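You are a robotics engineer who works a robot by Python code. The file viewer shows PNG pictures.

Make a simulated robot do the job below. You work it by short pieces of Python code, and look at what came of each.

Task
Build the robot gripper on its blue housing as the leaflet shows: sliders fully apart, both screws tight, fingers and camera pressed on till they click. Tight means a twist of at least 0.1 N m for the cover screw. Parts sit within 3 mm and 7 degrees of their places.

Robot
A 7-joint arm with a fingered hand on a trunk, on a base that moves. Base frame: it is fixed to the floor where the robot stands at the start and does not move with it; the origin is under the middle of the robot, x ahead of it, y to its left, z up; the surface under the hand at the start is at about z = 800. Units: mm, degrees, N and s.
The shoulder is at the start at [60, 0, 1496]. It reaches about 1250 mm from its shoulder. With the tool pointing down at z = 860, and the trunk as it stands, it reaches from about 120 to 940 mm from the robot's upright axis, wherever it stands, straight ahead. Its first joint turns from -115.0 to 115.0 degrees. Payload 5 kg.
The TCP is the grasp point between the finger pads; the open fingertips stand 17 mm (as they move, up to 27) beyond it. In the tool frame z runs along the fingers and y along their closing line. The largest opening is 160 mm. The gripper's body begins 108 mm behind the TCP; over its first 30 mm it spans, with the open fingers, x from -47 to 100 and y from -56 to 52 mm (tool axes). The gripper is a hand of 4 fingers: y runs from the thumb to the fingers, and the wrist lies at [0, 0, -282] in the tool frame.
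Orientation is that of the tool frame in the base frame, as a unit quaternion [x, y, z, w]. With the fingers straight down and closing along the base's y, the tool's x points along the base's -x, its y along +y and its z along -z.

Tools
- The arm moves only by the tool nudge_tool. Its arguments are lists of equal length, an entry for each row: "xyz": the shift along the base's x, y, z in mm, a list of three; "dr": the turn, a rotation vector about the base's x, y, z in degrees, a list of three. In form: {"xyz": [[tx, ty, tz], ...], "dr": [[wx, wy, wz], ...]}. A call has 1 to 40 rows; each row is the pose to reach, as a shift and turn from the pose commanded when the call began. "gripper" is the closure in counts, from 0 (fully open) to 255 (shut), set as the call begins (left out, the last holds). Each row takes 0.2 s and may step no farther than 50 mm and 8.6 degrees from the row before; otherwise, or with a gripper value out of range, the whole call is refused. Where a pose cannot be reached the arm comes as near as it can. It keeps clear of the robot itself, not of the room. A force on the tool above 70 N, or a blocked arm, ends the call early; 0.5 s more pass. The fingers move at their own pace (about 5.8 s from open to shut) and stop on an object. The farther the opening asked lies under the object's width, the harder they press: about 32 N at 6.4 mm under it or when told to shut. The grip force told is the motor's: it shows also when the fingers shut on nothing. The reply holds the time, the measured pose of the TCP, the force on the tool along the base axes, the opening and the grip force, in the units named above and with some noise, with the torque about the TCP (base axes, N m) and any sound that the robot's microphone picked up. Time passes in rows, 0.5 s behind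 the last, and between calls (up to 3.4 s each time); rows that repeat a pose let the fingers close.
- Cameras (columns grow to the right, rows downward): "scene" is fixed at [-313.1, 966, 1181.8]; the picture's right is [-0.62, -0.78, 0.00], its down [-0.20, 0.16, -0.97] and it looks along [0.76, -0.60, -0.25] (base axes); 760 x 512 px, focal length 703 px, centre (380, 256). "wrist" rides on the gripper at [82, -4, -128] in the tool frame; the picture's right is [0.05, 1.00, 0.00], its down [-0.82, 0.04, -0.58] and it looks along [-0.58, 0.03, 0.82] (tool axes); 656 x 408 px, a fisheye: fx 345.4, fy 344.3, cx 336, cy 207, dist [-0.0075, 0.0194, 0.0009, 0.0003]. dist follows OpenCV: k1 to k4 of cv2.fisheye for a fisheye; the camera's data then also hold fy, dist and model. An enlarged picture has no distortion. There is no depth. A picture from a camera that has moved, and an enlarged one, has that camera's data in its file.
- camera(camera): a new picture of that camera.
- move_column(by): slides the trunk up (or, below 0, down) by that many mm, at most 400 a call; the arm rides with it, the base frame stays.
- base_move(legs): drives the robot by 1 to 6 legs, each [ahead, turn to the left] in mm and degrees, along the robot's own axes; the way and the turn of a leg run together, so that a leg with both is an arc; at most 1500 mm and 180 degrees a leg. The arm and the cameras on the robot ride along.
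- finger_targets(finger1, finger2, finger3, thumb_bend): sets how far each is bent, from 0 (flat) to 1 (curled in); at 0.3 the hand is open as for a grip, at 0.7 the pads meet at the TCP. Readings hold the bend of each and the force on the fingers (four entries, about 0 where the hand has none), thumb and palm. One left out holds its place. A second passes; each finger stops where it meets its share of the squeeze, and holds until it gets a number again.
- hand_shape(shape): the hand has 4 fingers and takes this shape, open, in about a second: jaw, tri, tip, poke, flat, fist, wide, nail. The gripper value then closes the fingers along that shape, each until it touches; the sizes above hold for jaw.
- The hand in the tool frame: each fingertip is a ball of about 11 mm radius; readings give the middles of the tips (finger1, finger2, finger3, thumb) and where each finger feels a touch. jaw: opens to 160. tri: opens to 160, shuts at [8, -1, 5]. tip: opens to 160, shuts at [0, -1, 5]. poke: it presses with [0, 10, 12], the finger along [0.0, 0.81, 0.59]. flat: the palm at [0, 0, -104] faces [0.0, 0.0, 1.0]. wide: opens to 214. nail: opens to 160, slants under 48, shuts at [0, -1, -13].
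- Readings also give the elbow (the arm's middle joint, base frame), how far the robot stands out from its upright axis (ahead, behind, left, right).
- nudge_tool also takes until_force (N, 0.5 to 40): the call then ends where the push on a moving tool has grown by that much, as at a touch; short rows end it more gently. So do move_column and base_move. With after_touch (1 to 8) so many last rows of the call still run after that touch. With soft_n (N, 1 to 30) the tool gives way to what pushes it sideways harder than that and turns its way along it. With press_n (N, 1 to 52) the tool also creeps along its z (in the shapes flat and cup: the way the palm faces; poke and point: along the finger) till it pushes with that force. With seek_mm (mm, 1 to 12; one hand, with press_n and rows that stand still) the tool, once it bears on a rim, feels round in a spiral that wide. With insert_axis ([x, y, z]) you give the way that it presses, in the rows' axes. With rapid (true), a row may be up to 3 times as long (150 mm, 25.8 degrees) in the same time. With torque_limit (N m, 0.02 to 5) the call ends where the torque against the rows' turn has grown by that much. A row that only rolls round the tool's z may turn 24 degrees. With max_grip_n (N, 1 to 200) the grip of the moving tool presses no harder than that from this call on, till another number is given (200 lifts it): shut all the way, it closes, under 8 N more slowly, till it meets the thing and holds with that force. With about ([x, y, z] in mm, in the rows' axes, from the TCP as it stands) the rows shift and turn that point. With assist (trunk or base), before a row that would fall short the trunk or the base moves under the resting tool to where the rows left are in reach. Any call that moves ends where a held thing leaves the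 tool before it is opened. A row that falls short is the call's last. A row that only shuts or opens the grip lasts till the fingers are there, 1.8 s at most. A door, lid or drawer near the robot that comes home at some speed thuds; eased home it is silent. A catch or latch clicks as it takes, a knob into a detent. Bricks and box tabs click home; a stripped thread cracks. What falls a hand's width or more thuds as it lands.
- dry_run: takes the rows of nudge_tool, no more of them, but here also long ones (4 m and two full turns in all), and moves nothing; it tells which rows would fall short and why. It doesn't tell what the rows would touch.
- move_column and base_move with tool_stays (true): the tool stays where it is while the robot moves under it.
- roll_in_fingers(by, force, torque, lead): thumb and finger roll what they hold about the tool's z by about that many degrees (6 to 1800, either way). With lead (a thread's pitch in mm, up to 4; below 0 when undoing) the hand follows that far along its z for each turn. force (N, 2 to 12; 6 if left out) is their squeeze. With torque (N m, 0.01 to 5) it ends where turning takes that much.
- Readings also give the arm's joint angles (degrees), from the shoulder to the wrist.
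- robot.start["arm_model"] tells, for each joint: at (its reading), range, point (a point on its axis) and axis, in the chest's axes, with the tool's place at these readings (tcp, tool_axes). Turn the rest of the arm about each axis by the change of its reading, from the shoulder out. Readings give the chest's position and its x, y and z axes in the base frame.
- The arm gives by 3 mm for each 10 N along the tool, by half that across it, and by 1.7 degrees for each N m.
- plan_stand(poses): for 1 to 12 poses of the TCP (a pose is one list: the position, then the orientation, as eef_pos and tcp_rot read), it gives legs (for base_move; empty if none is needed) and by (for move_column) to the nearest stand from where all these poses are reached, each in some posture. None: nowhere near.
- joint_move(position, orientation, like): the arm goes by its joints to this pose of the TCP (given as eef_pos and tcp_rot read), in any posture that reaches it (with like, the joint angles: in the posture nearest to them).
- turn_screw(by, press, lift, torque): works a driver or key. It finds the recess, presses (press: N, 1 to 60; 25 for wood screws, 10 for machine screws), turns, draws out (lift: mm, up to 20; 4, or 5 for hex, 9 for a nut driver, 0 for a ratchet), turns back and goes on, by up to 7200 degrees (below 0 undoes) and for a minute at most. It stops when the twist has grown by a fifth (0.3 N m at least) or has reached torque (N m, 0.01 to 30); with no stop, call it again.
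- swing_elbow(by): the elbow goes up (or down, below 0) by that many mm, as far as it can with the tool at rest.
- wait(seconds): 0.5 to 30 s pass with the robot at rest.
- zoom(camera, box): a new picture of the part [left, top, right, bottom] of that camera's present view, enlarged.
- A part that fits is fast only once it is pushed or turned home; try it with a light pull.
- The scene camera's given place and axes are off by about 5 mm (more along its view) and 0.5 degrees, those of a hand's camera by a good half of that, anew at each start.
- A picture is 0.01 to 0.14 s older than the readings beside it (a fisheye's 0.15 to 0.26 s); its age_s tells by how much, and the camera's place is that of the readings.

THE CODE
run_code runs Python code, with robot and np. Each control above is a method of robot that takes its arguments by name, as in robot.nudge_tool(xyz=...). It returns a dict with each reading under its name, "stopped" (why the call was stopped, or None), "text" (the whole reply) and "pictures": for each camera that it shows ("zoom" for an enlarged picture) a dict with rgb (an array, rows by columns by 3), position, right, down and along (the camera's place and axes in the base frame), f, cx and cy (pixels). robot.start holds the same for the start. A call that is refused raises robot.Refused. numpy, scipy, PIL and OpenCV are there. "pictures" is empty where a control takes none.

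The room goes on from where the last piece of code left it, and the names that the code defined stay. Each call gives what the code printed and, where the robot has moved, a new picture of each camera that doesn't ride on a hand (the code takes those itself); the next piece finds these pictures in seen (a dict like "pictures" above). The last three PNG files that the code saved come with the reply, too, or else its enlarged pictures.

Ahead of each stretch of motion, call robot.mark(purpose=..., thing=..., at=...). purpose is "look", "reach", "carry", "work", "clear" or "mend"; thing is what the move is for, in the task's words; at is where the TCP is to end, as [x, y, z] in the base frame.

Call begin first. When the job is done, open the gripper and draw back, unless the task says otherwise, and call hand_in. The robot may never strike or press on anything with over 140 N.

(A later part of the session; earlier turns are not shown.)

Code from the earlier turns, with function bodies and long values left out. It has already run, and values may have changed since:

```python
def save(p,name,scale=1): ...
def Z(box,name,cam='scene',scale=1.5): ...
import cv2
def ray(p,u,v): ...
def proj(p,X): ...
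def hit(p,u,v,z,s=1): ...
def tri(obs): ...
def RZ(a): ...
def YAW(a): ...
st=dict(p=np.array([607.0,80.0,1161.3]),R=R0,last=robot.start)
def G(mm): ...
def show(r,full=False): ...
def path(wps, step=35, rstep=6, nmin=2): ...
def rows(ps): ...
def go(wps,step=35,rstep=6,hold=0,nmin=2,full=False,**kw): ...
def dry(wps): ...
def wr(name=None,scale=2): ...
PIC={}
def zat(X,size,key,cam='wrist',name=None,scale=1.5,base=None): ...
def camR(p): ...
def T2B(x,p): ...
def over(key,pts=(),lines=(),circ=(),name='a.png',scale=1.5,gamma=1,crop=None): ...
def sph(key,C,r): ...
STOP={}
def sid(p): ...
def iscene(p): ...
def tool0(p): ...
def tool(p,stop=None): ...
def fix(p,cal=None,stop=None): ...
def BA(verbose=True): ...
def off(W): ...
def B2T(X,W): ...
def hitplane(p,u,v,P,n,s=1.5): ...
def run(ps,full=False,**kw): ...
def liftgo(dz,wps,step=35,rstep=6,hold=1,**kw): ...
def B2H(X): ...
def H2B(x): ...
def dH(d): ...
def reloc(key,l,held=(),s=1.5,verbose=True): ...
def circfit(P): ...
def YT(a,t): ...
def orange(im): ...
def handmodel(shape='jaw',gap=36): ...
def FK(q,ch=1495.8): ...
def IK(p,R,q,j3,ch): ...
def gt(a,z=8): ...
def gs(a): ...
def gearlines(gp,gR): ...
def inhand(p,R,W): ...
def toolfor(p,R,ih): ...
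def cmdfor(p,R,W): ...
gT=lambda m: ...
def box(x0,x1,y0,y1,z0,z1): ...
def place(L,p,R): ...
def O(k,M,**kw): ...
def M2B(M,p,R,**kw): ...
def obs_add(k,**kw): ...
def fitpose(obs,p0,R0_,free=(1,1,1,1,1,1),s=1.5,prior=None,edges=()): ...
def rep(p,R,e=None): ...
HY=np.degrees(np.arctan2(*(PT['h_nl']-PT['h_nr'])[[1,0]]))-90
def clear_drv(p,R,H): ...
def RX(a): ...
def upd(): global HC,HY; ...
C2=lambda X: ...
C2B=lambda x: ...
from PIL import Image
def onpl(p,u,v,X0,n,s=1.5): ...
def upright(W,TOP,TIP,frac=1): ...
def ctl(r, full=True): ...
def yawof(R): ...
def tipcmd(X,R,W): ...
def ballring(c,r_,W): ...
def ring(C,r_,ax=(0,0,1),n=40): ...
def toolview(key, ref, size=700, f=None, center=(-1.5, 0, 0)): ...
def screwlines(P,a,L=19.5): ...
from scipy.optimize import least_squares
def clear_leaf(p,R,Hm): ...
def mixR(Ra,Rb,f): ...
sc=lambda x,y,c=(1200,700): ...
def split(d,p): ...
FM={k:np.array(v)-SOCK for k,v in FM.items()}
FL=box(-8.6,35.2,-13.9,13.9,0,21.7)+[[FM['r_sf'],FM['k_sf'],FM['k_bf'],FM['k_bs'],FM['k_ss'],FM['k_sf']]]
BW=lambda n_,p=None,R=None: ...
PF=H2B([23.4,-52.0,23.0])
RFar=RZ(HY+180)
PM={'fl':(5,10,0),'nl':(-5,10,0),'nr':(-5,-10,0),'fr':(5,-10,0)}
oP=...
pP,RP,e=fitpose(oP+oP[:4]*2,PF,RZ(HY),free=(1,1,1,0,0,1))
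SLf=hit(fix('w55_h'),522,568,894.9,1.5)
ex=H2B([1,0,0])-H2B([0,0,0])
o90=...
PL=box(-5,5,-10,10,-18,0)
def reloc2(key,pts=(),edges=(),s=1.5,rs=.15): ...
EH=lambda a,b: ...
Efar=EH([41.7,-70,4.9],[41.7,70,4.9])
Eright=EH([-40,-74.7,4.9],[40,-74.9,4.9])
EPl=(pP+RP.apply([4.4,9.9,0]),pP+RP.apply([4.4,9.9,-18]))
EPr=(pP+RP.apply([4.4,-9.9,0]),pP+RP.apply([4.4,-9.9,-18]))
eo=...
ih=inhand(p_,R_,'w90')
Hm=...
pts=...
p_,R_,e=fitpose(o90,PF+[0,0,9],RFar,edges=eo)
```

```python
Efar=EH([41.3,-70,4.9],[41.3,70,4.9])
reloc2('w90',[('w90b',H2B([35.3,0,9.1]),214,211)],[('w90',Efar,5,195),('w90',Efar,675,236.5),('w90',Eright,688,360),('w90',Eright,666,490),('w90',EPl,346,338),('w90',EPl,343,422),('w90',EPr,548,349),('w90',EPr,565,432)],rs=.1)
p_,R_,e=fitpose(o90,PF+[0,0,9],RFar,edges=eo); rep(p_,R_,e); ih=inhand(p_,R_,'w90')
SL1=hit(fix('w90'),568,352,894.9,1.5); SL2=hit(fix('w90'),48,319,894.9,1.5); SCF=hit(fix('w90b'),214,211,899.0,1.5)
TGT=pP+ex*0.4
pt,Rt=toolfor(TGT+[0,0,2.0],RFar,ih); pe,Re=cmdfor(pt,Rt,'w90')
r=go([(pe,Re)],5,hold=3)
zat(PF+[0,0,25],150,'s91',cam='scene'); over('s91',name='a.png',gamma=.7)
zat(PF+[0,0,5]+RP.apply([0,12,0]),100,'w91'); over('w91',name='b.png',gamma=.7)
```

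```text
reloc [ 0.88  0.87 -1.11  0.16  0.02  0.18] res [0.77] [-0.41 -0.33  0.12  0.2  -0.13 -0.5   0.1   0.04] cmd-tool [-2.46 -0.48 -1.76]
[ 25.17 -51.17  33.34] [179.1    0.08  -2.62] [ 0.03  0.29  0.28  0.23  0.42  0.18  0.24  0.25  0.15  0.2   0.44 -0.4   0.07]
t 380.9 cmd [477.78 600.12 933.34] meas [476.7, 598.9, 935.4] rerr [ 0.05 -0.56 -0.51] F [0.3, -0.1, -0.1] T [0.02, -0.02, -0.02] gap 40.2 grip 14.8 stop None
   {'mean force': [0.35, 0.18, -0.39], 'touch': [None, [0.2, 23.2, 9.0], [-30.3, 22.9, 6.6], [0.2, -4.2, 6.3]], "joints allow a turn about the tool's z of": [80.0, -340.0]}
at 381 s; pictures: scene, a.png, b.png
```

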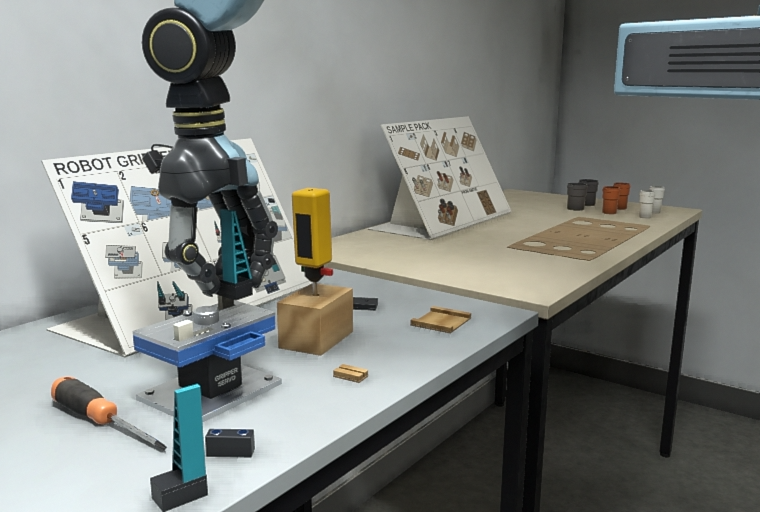

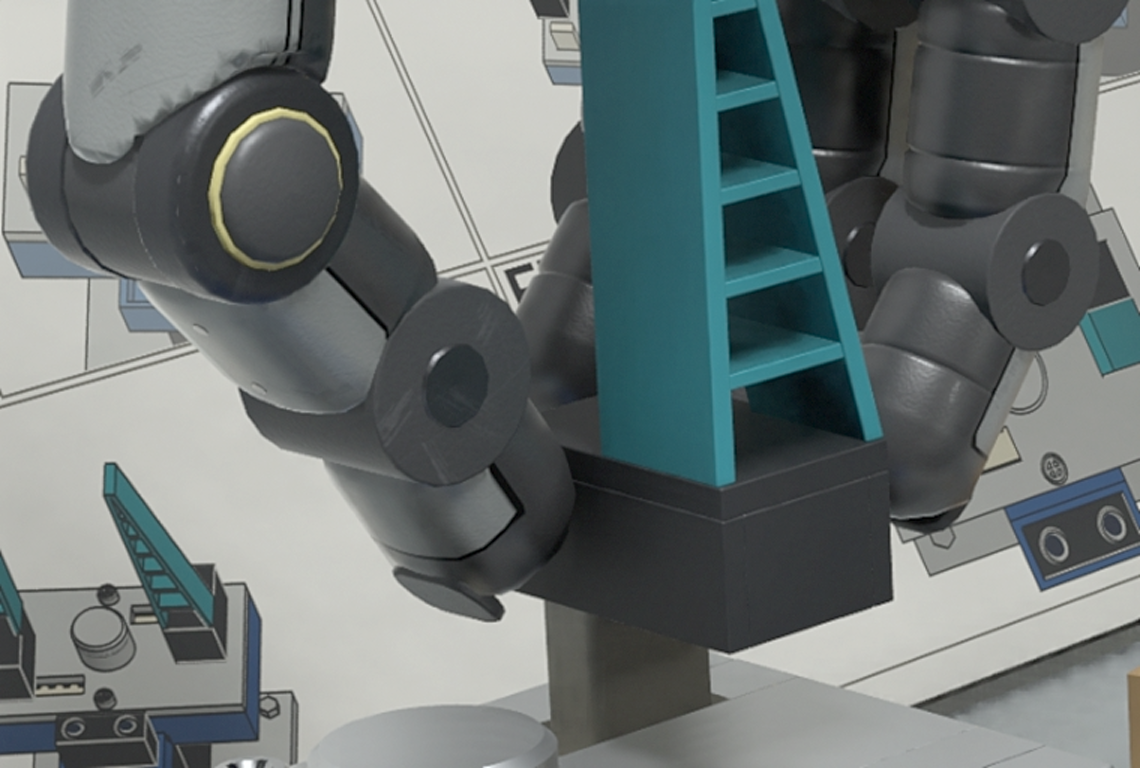

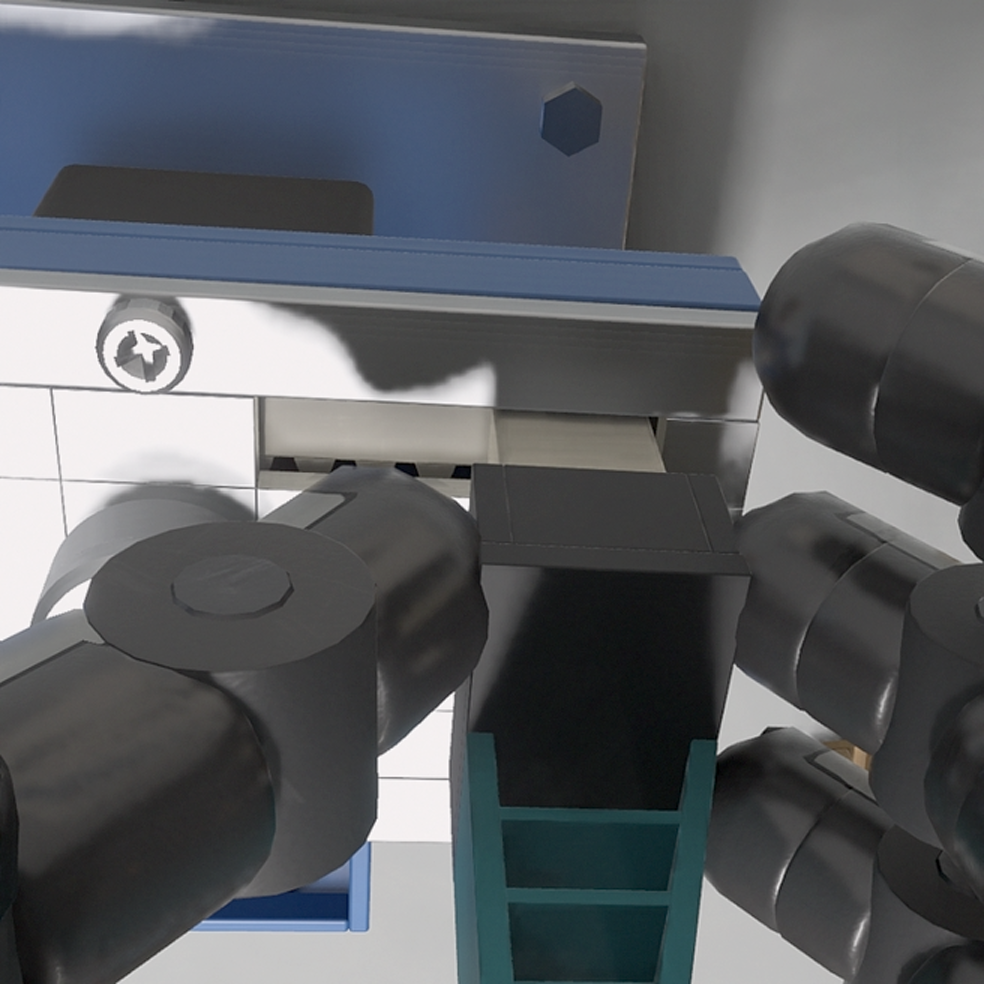

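```python
reloc2('w91',[('w91',SCF,141,354),('w91',SL1,666,419),('w91',SL2,256,397)],[('w91',Efar,5,286),('w91',Efar,750,326),('w91',Eright,758,425),('w91',EPl,494,410),('w91',EPl,497,464),('w91',EPr,650,418),('w91',EPr,665,471)],rs=.1)
o91=O('w91',FM,b_sf=(472,463),b_ss=(717,475),t_sf=(481,563),t_ss=(750,575),r_sf=(469,733))+O('s91',FM,t_bf=(721,488),b_bf=(729,653),t_bs=(885,439),b_bs=(893,599),r_sf=(604,455))
p_,R_,e=fitpose(o91,TGT,RFar,edges=[('s91',[FM['r_sf'],FM['k_sf']],578,3),('s91',[FM['t_bf']-[.6,0,0],FM['k_bf']],693,3)]); rep(p_,R_,e); print(B2H(TGT),inhand(p_,R_,'w91')[0],ih[0])
over('s91',lines=place(FL,p_,R_)+place(PL,pP,RP),name='a.png',gamma=.7); over('w91',lines=place(FL,p_,R_)+place(PL,pP,RP),name='b.png',gamma=.6)
```

```text
reloc [ 1.69  1.17 -1.2   0.05  0.03  0.03] res [0.34 0.02 0.3 ] [ 0.12 -0.08  0.05  0.18 -0.26  0.15 -0.09] cmd-tool [-1.58 -0.24 -0.85]
[ 22.3  -51.89  23.87] [179.43   0.17   0.02] [ 0.01  0.04  0.04  0.4   0.31  0.05  0.07  0.16  0.09  0.32  0.12 -0.12]
[ 23.26 -51.72  22.68] [-1.02  8.43 21.12] [-1.11  8.42 21.13]
at 381 s; pictures: a.png, b.png
```

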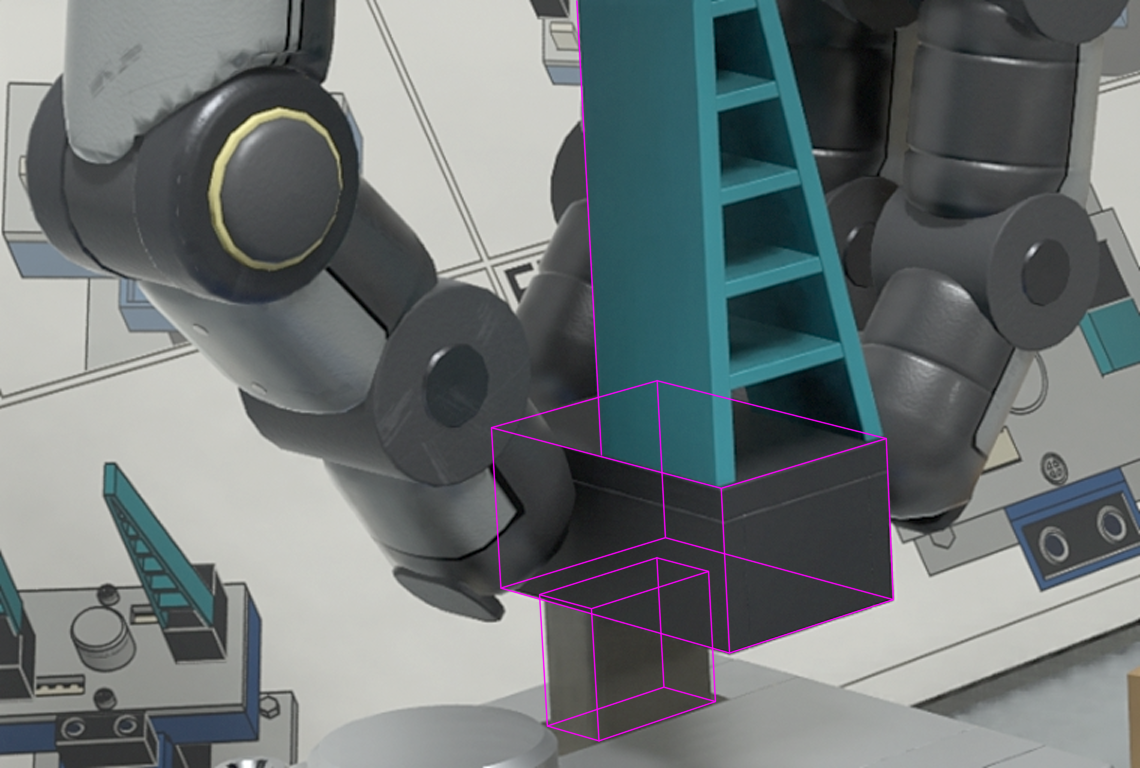

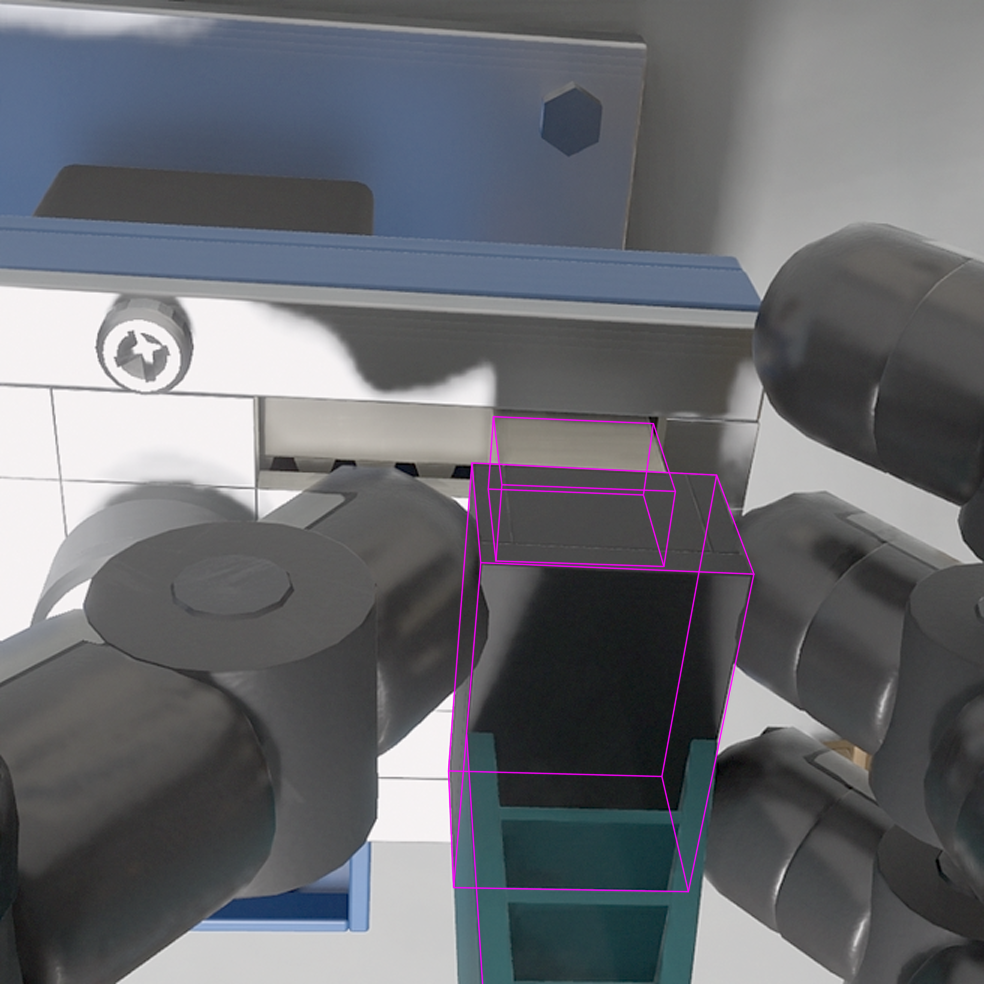

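```python
p0=st['p'].copy(); d=(TGT-p_)*[.8,.8,0]; Rn=RZ(0.5)*st['R']
r=run([(p0+d,Rn)]+[(p0+d-[0,0,z],Rn) for z in (0.6,1.5,2.5,3.5,5,7,9,11,13,14.5,16,17,18)],until_force=4)
print(r['fingertips'],r.get('touch'),r['finger forces'])
zat(PF+[0,0,15],150,'s92',cam='scene'); over('s92',name='a.png',gamma=.7)
zat(PF+[0,0,0]+RP.apply([0,12,0]),100,'w92'); over('w92',name='b.png',gamma=.7)
```

```text
t 384.0 cmd [478.48 600.45 915.34] meas [478.5, 600.3, 918.3] rerr [ 0.12 -0.3  -0.55] F [-0.3, -0.2, 2.7] T [-0.02, 0.04, 0.01] gap 40.2 grip 15.8 stop None
   {'touch': [None, [0.0, 24.5, 8.6], [-30.7, 23.0, 6.0], [-0.3, -3.6, 6.2]], "joints allow a turn about the tool's z of": [80.0, -340.0]}
[[30.3, 32.7, 6.3], [0.1, 30.9, 8.7], [-29.0, 32.5, 7.4], [-0.3, -14.3, 4.7]] [None, [0.0, 24.5, 8.6], [-30.7, 23.0, 6.0], [-0.3, -3.6, 6.2]] [0.1, 15.1, 0.7, 0.1, 16.0, 0.0]
at 384 s; pictures: scene, a.png, b.png
```

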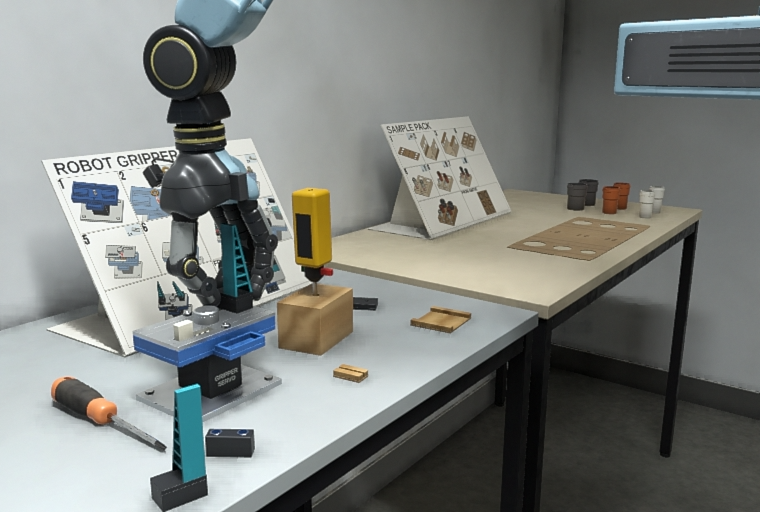

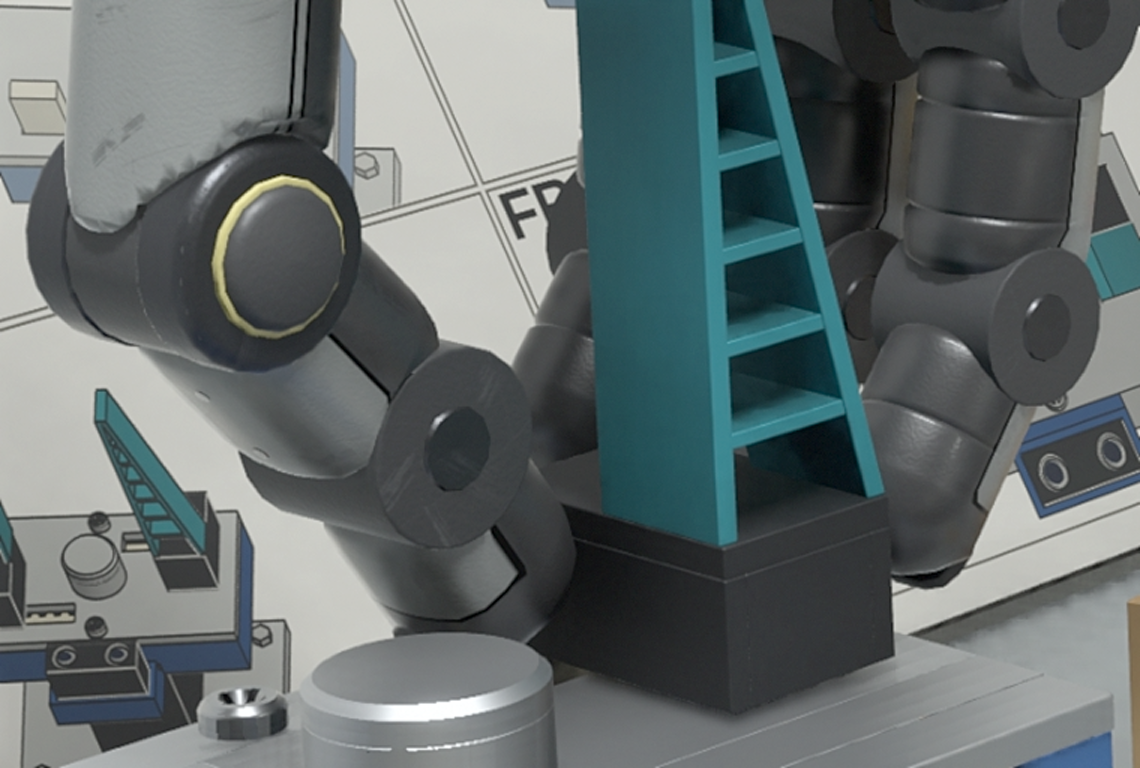

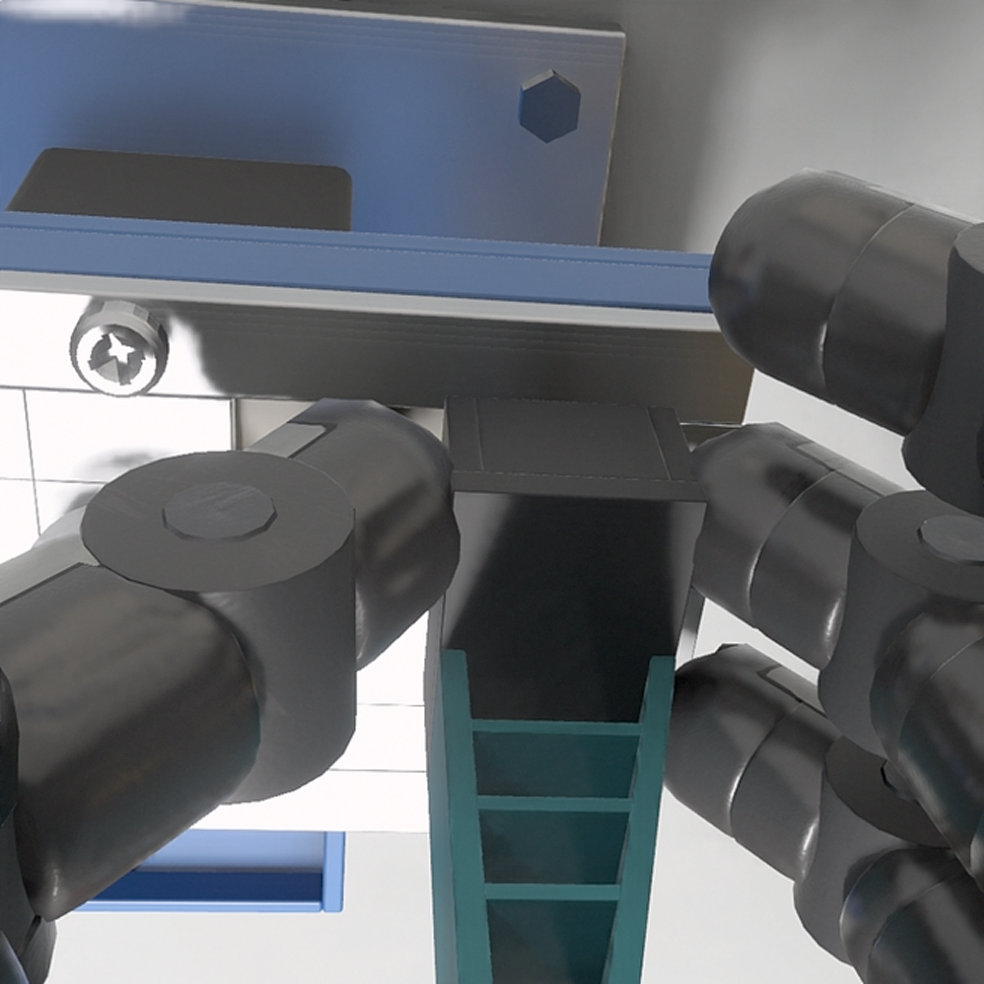

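```python
def fpose_scene(key,pts,p0,R0_):
    p,R,e=fitpose(O(key,FM,**pts),p0,R0_,free=(0,0,1,0,0,0)); return B2H(p)[2],e
print(fpose_scene('s92',dict(t_bf=(723,547),b_bf=(731,715),t_bs=(887,496),b_bs=(895,656)),TGT-[0,0,16],RFar))
robot.mark(purpose='work',thing='press the right gripper finger home',at=[478,600,914])
p0=st['p'].copy()
r=run([(p0-[0,0,z],st['R']) for z in (1,2,3,4,5,6,7)],until_force=16,full=True)
zat(PF+[0,0,15],150,'s93',cam='scene'); over('s93',name='a.png',gamma=.7)
zat(PF+[0,0,0]+RP.apply([0,12,0]),100,'w93'); over('w93',name='b.png',gamma=.7)
```

```text
(np.float64(6.058894402632973), array([0.35, 0.26, 0.28, 0.35]))
t 385.5 cmd [478.48 600.45 908.34] meas [478.7, 600.2, 914.7] rerr [ 0.03 -0.43 -0.54] F [-0.4, 0.9, 14.7] T [-0.18, 0.0, -0.01] gap 39.2 grip 17.8 stop None
   {'touch': [None, [0.3, 23.5, 9.0], [-30.0, 23.2, 6.1], [0.1, -4.0, 6.1]], "joints allow a turn about the tool's z of": [80.0, -340.0], 'heard': 'snap'}
time: 385.5
eef_pos: [478.7, 600.2, 914.7]
tcp_rot: [0.988, 0.148, 0.007, 0.038]
wrist_force: [-0.4, 0.9, 14.7]
torque: [-0.18, 0.0, -0.01]
finger_gap: 39.2
grasp_force: 17.8
shape: fingers
bend: [0.59, 0.59, 0.59, 0.7]
finger forces: [0.0, 16.5, 0.9, 0.0, 18.2, 0.0]
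fingertips: [[30.3, 32.7, 6.3], [0.1, 30.9, 8.7], [-29.0, 32.5, 7.4], [-0.3, -14.3, 4.7]]
touch: [-, [0.3, 23.5, 9.0], [-30.0, 23.2, 6.1], [0.1, -4.0, 6.1]]
joint angles: [-70.9, 62.7, -21.7, 86.2, 25.7, 38.8, 111.9]
elbow: [227.9, 430.2, 1542.0]
joints allow a turn about the tool's z of: [80.0, -340.0]
trunk travel left (down, up): [-701.0, 289.0]
robot x, y, heading: [0.7, -1.3, -0.1]
stands out: [578.0, 310.0, 689.0, 350.0]
chest position: [-0.8, 0.1, 1346.1]
chest axes: [[1.0, 0.0, 0.0003], [0.0, 1.0, 0.0001], [-0.0003, -0.0001, 1.0]]
heard: snap
at 386 s; pictures: scene, a.png, b.png
```

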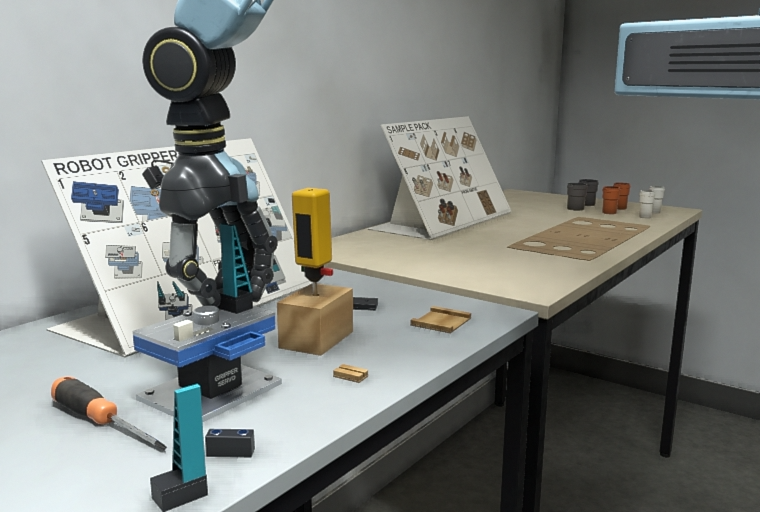

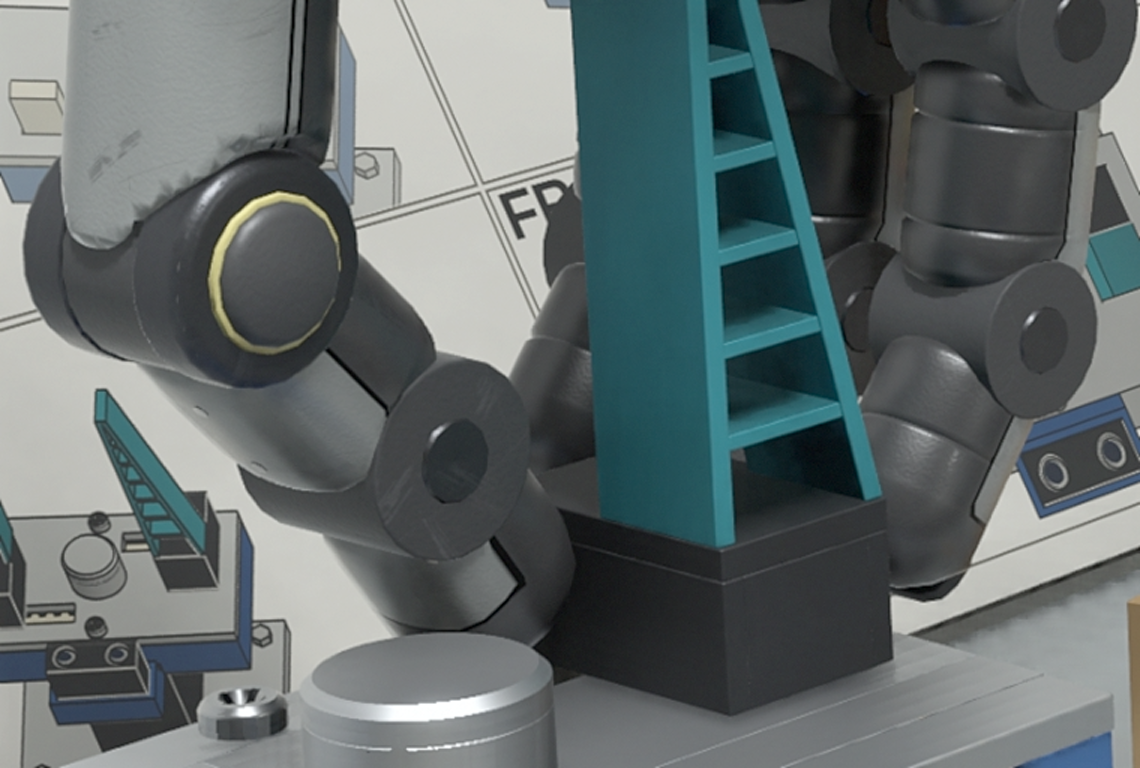

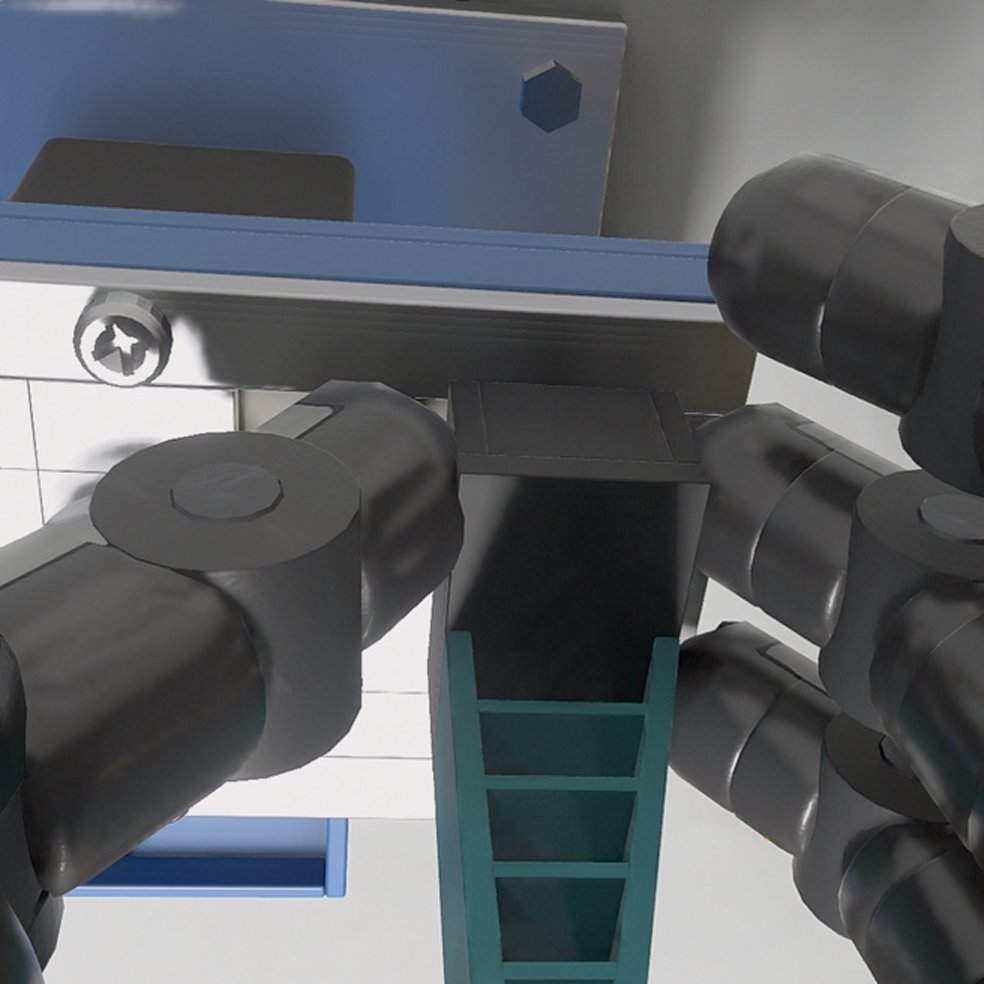

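```python
p0=st['p'].copy()
r=run([(p0+[0,0,z],st['R']) for z in (3,6,8,9.3,10.3,10.3,10.3)])
zat(PF+[0,0,15],150,'s94',cam='scene'); over('s94',name='a.png',gamma=.7)
```

```text
t 387.0 cmd [478.48 600.45 918.64] meas [478.5, 600.0, 918.9] rerr [ 0.12 -0.3  -0.55] F [0.2, -1.5, -3.7] T [0.02, -0.01, 0.02] gap 39.8 grip 14.6 stop None
   {'mean force': [-0.12, -0.31, -4.11], 'touch': [None, [0.0, 24.5, 9.4], [-29.8, 23.4, 6.9], [-0.1, -3.0, 5.3]], "joints allow a turn about the tool's z of": [80.0, -340.0]}
at 387 s; pictures: scene, a.png
```

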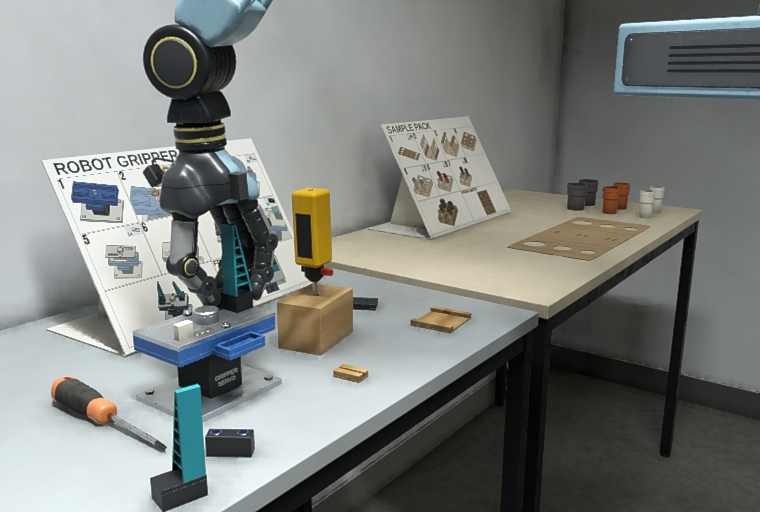

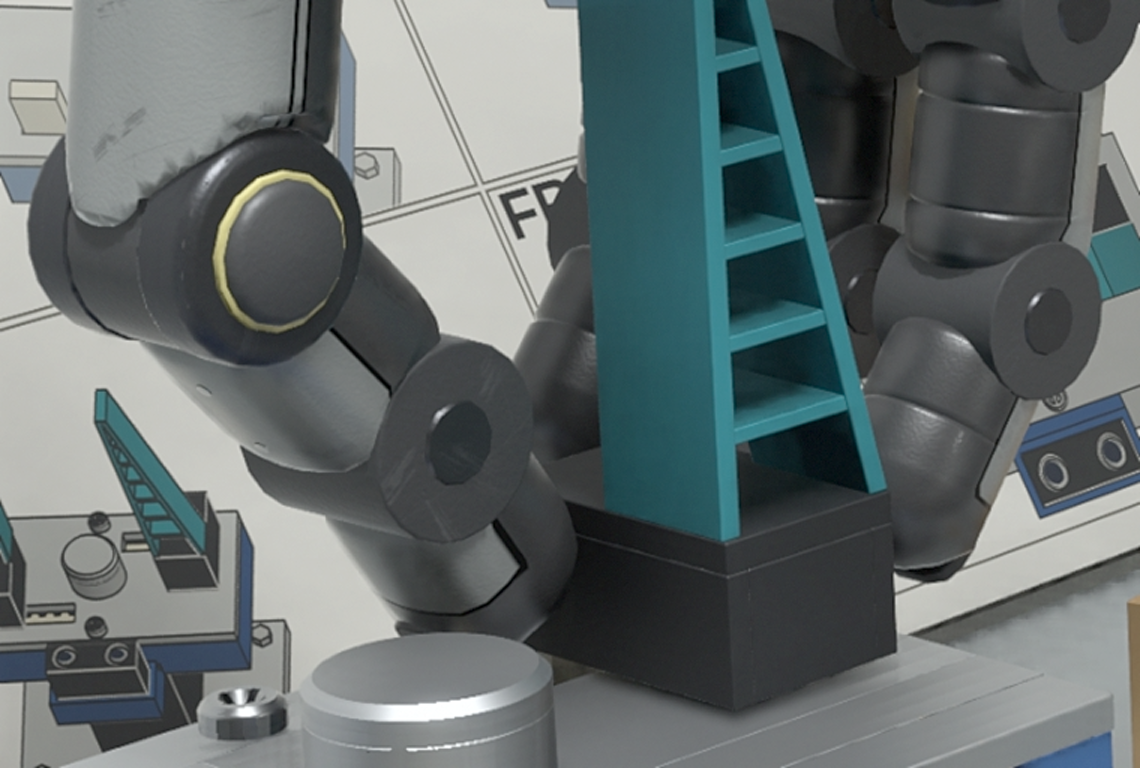

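```python
robot.mark(purpose='clear',thing='right gripper finger',at=[478,600,1040])
r=run([(st['p']-[0,0,1.8],st['R'])])
r=robot.finger_targets(finger1=0.565,finger2=0.565,finger3=0.565,thumb_bend=0.645); show(r); print(r['fingertips'],r['finger forces'])
zat(PF+[0,0,15],150,'s95',cam='scene'); over('s95',name='a.png',gamma=.7)
zat(PF+[0,0,0]+RP.apply([0,12,0]),100,'w95'); over('w95',name='b.png',gamma=.7)
```

```text
t 387.4 cmd [478.48 600.45 916.84] meas [479.2, 600.1, 918.3] rerr [ 0.12 -0.3  -0.55] F [0.3, 0.7, -0.8] T [-0.02, 0.03, 0.01] gap 39.8 grip 14.9 stop None
   {'touch': [None, [-0.3, 24.3, 8.7], [-29.5, 23.2, 5.5], [-0.5, -4.3, 5.6]], "joints allow a turn about the tool's z of": [80.0, -340.0]}
t 388.7 cmd [478.48 600.45 916.84] meas [479.2, 600.0, 918.3] rerr [ 0.01 -0.31 -0.55] F [0.5, -0.3, 0.1] T [-0.01, 0.01, -0.01] gap 56.1 grip 0.1 stop None
   {'mean force': [-0.1, -0.07, -0.41]}
[[30.1, 39.0, 6.8], [-0.1, 37.9, 6.9], [-29.4, 39.3, 7.6], [-0.3, -25.5, 3.8]] [0.0, 0.0, 0.1, 0.0, 0.0, 0.0]
at 389 s; pictures: scene, a.png, b.png
```

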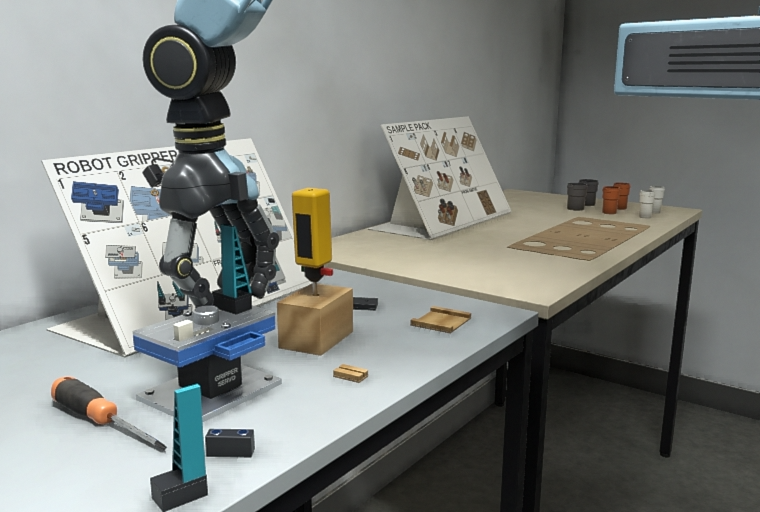

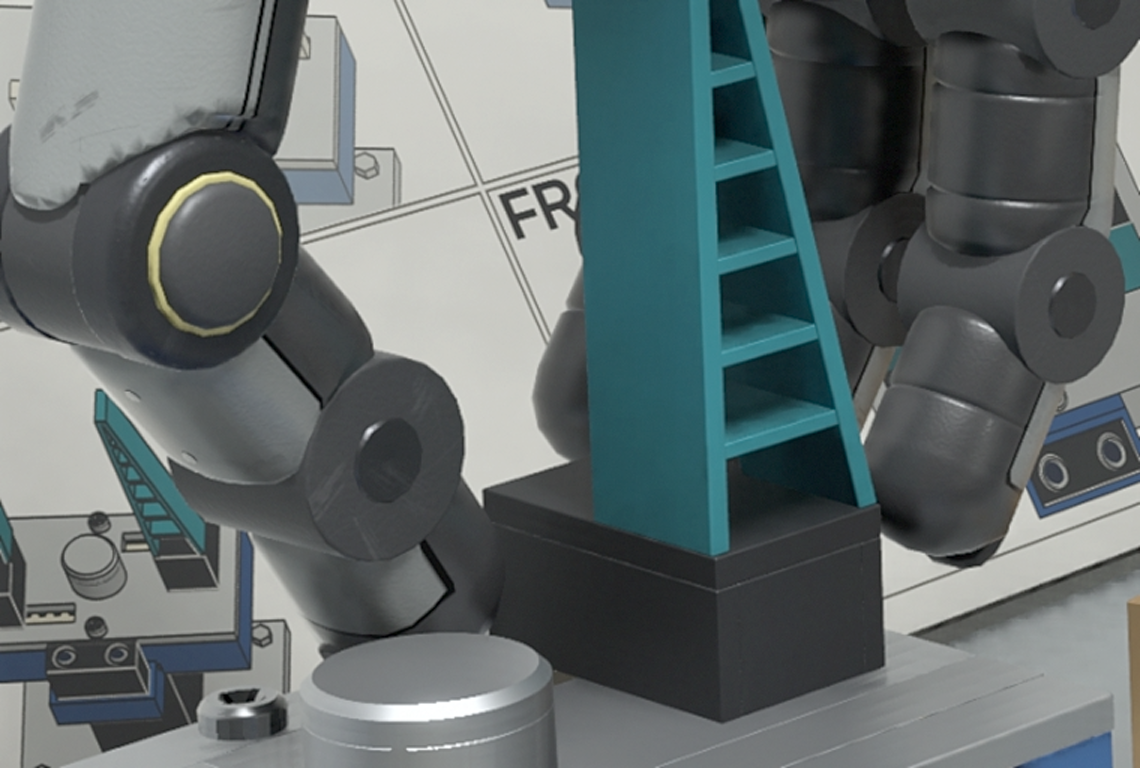

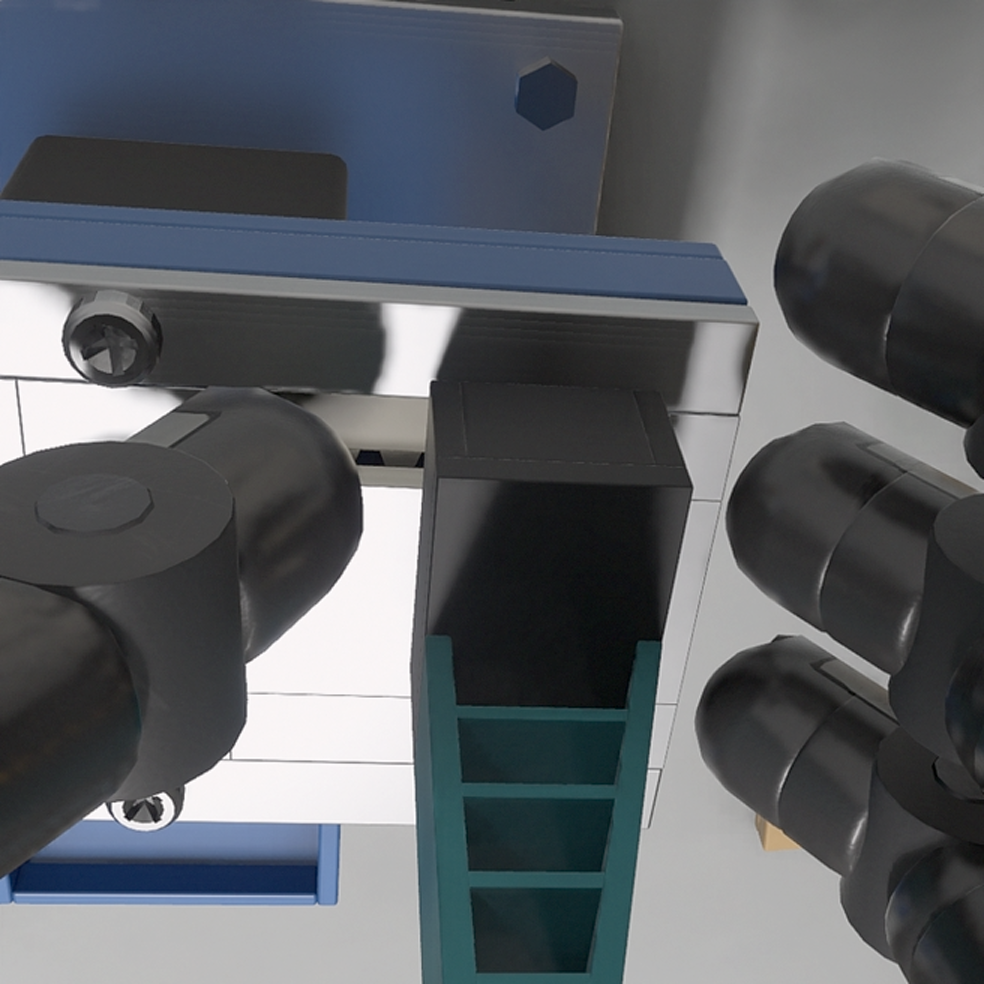

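```python
zat(H2B([0,0,30]),230,'s96','scene',name='a.png')
zat(H2B([0,0,10]),200,'w96','wrist',name='b.png')
p=robot.camera(camera='scene')['pictures']['scene']; save(p,'c.png',1.5)
```

```text
at 389 s; pictures: a.png, b.png, c.png
```

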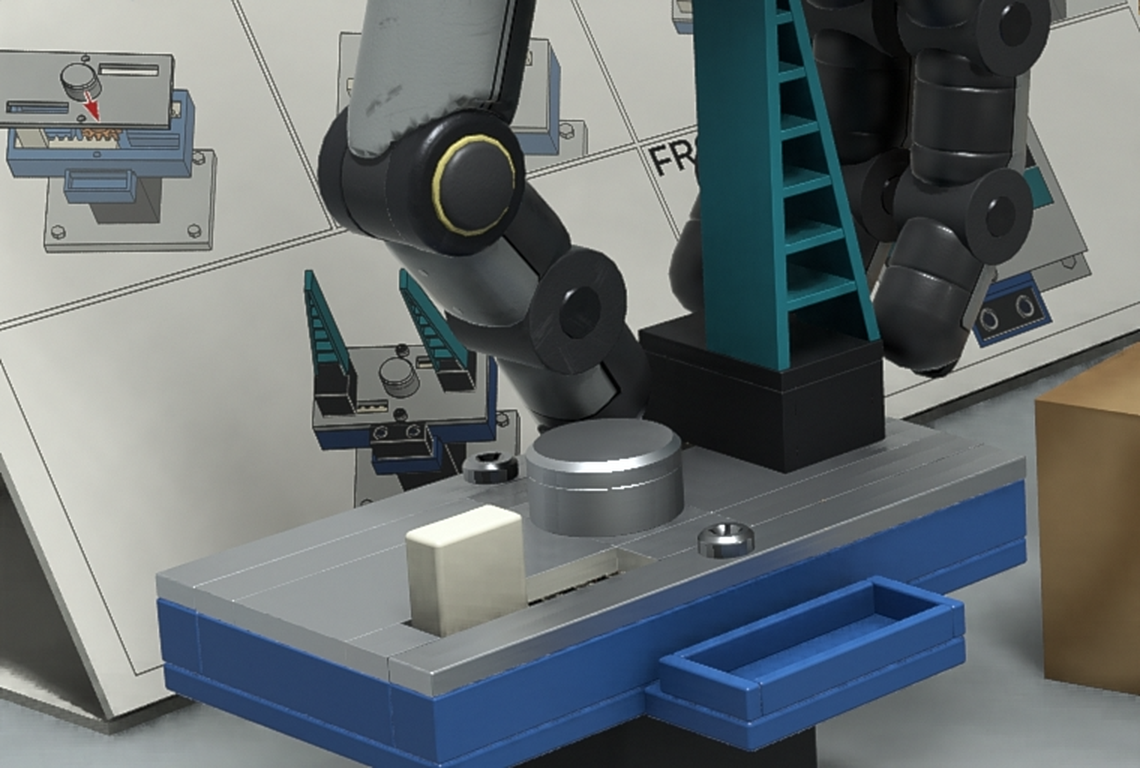

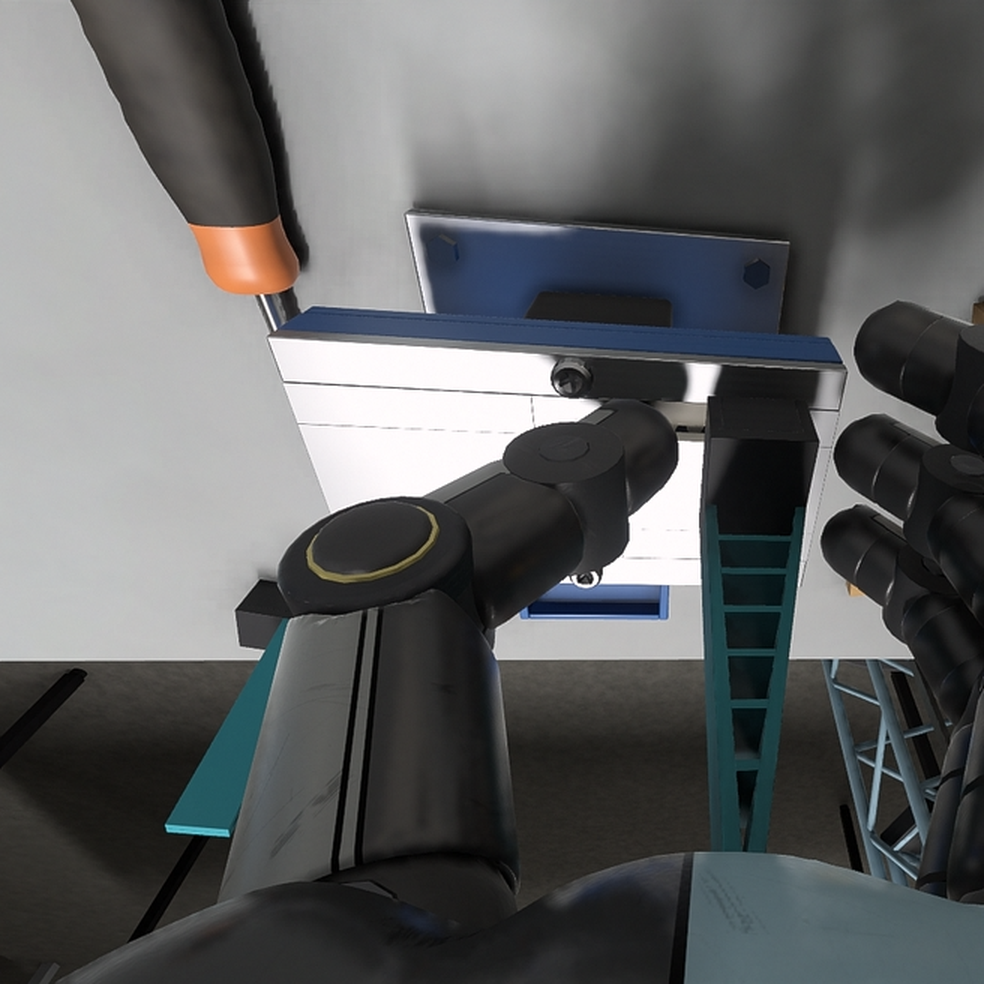

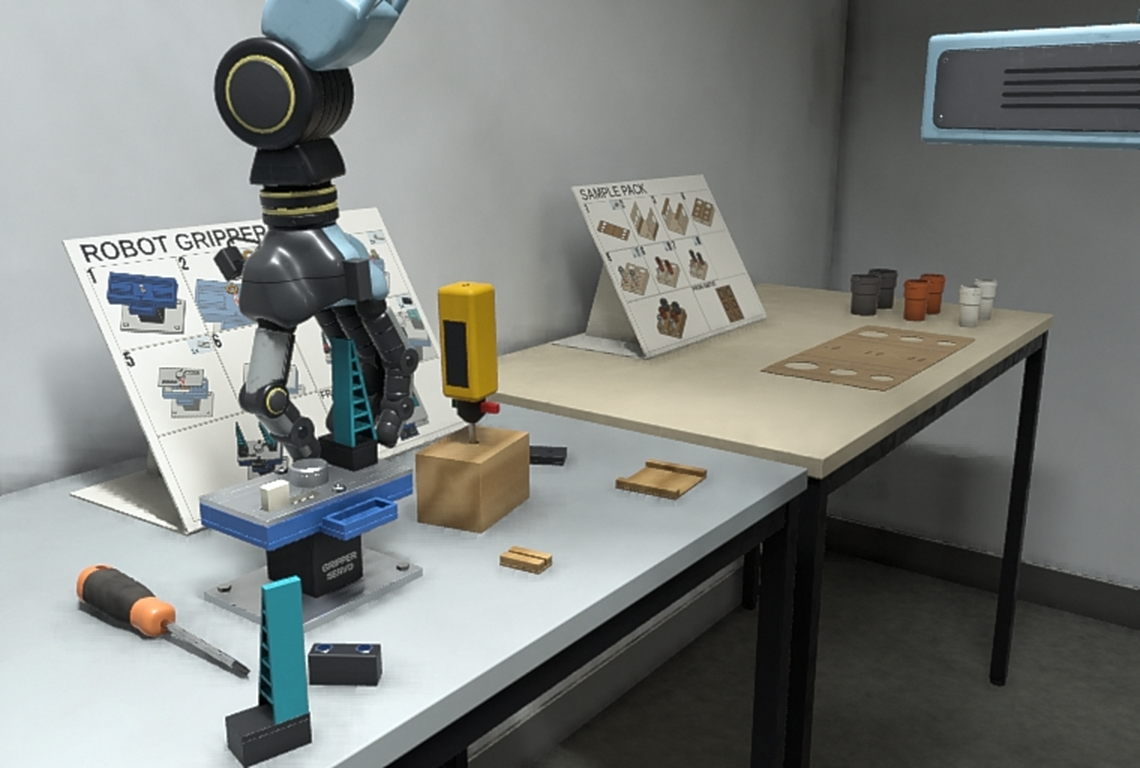

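```python
zat(H2B([-23,45,12]),110,'s96p','scene')
def warp(src,dst):
    a=PIC[src]; b=PIC[dst]
    K=lambda p:np.array([[p['f'],0,p['cx']],[0,p['f'],p['cy']],[0,0,1.]])
    Hm=K(b)@camR(b).T@camR(a)@np.linalg.inv(K(a))
    T=np.array([[1,0,.5],[0,1,.5],[0,0,1.]])
    Hm=np.linalg.inv(T)@Hm@T
    return cv2.warpPerspective(a['rgb'],Hm,(b['rgb'].shape[1],b['rgb'].shape[0]),flags=cv2.INTER_CUBIC)
A_=warp('s86_cover','s96p'); B_=PIC['s96p']['rgb']
Image.fromarray(cv2.resize(A_,None,fx=1.5,fy=1.5,interpolation=cv2.INTER_CUBIC)).save('a.png')
Image.fromarray(cv2.resize(B_,None,fx=1.5,fy=1.5,interpolation=cv2.INTER_CUBIC)).save('b.png')
over('s96p',lines=place(PL,H2B([-23.0,52.0,22.7]),RZ(HY)),name='c.png')
```

```text
at 389 s; pictures: a.png, b.png, c.png
```

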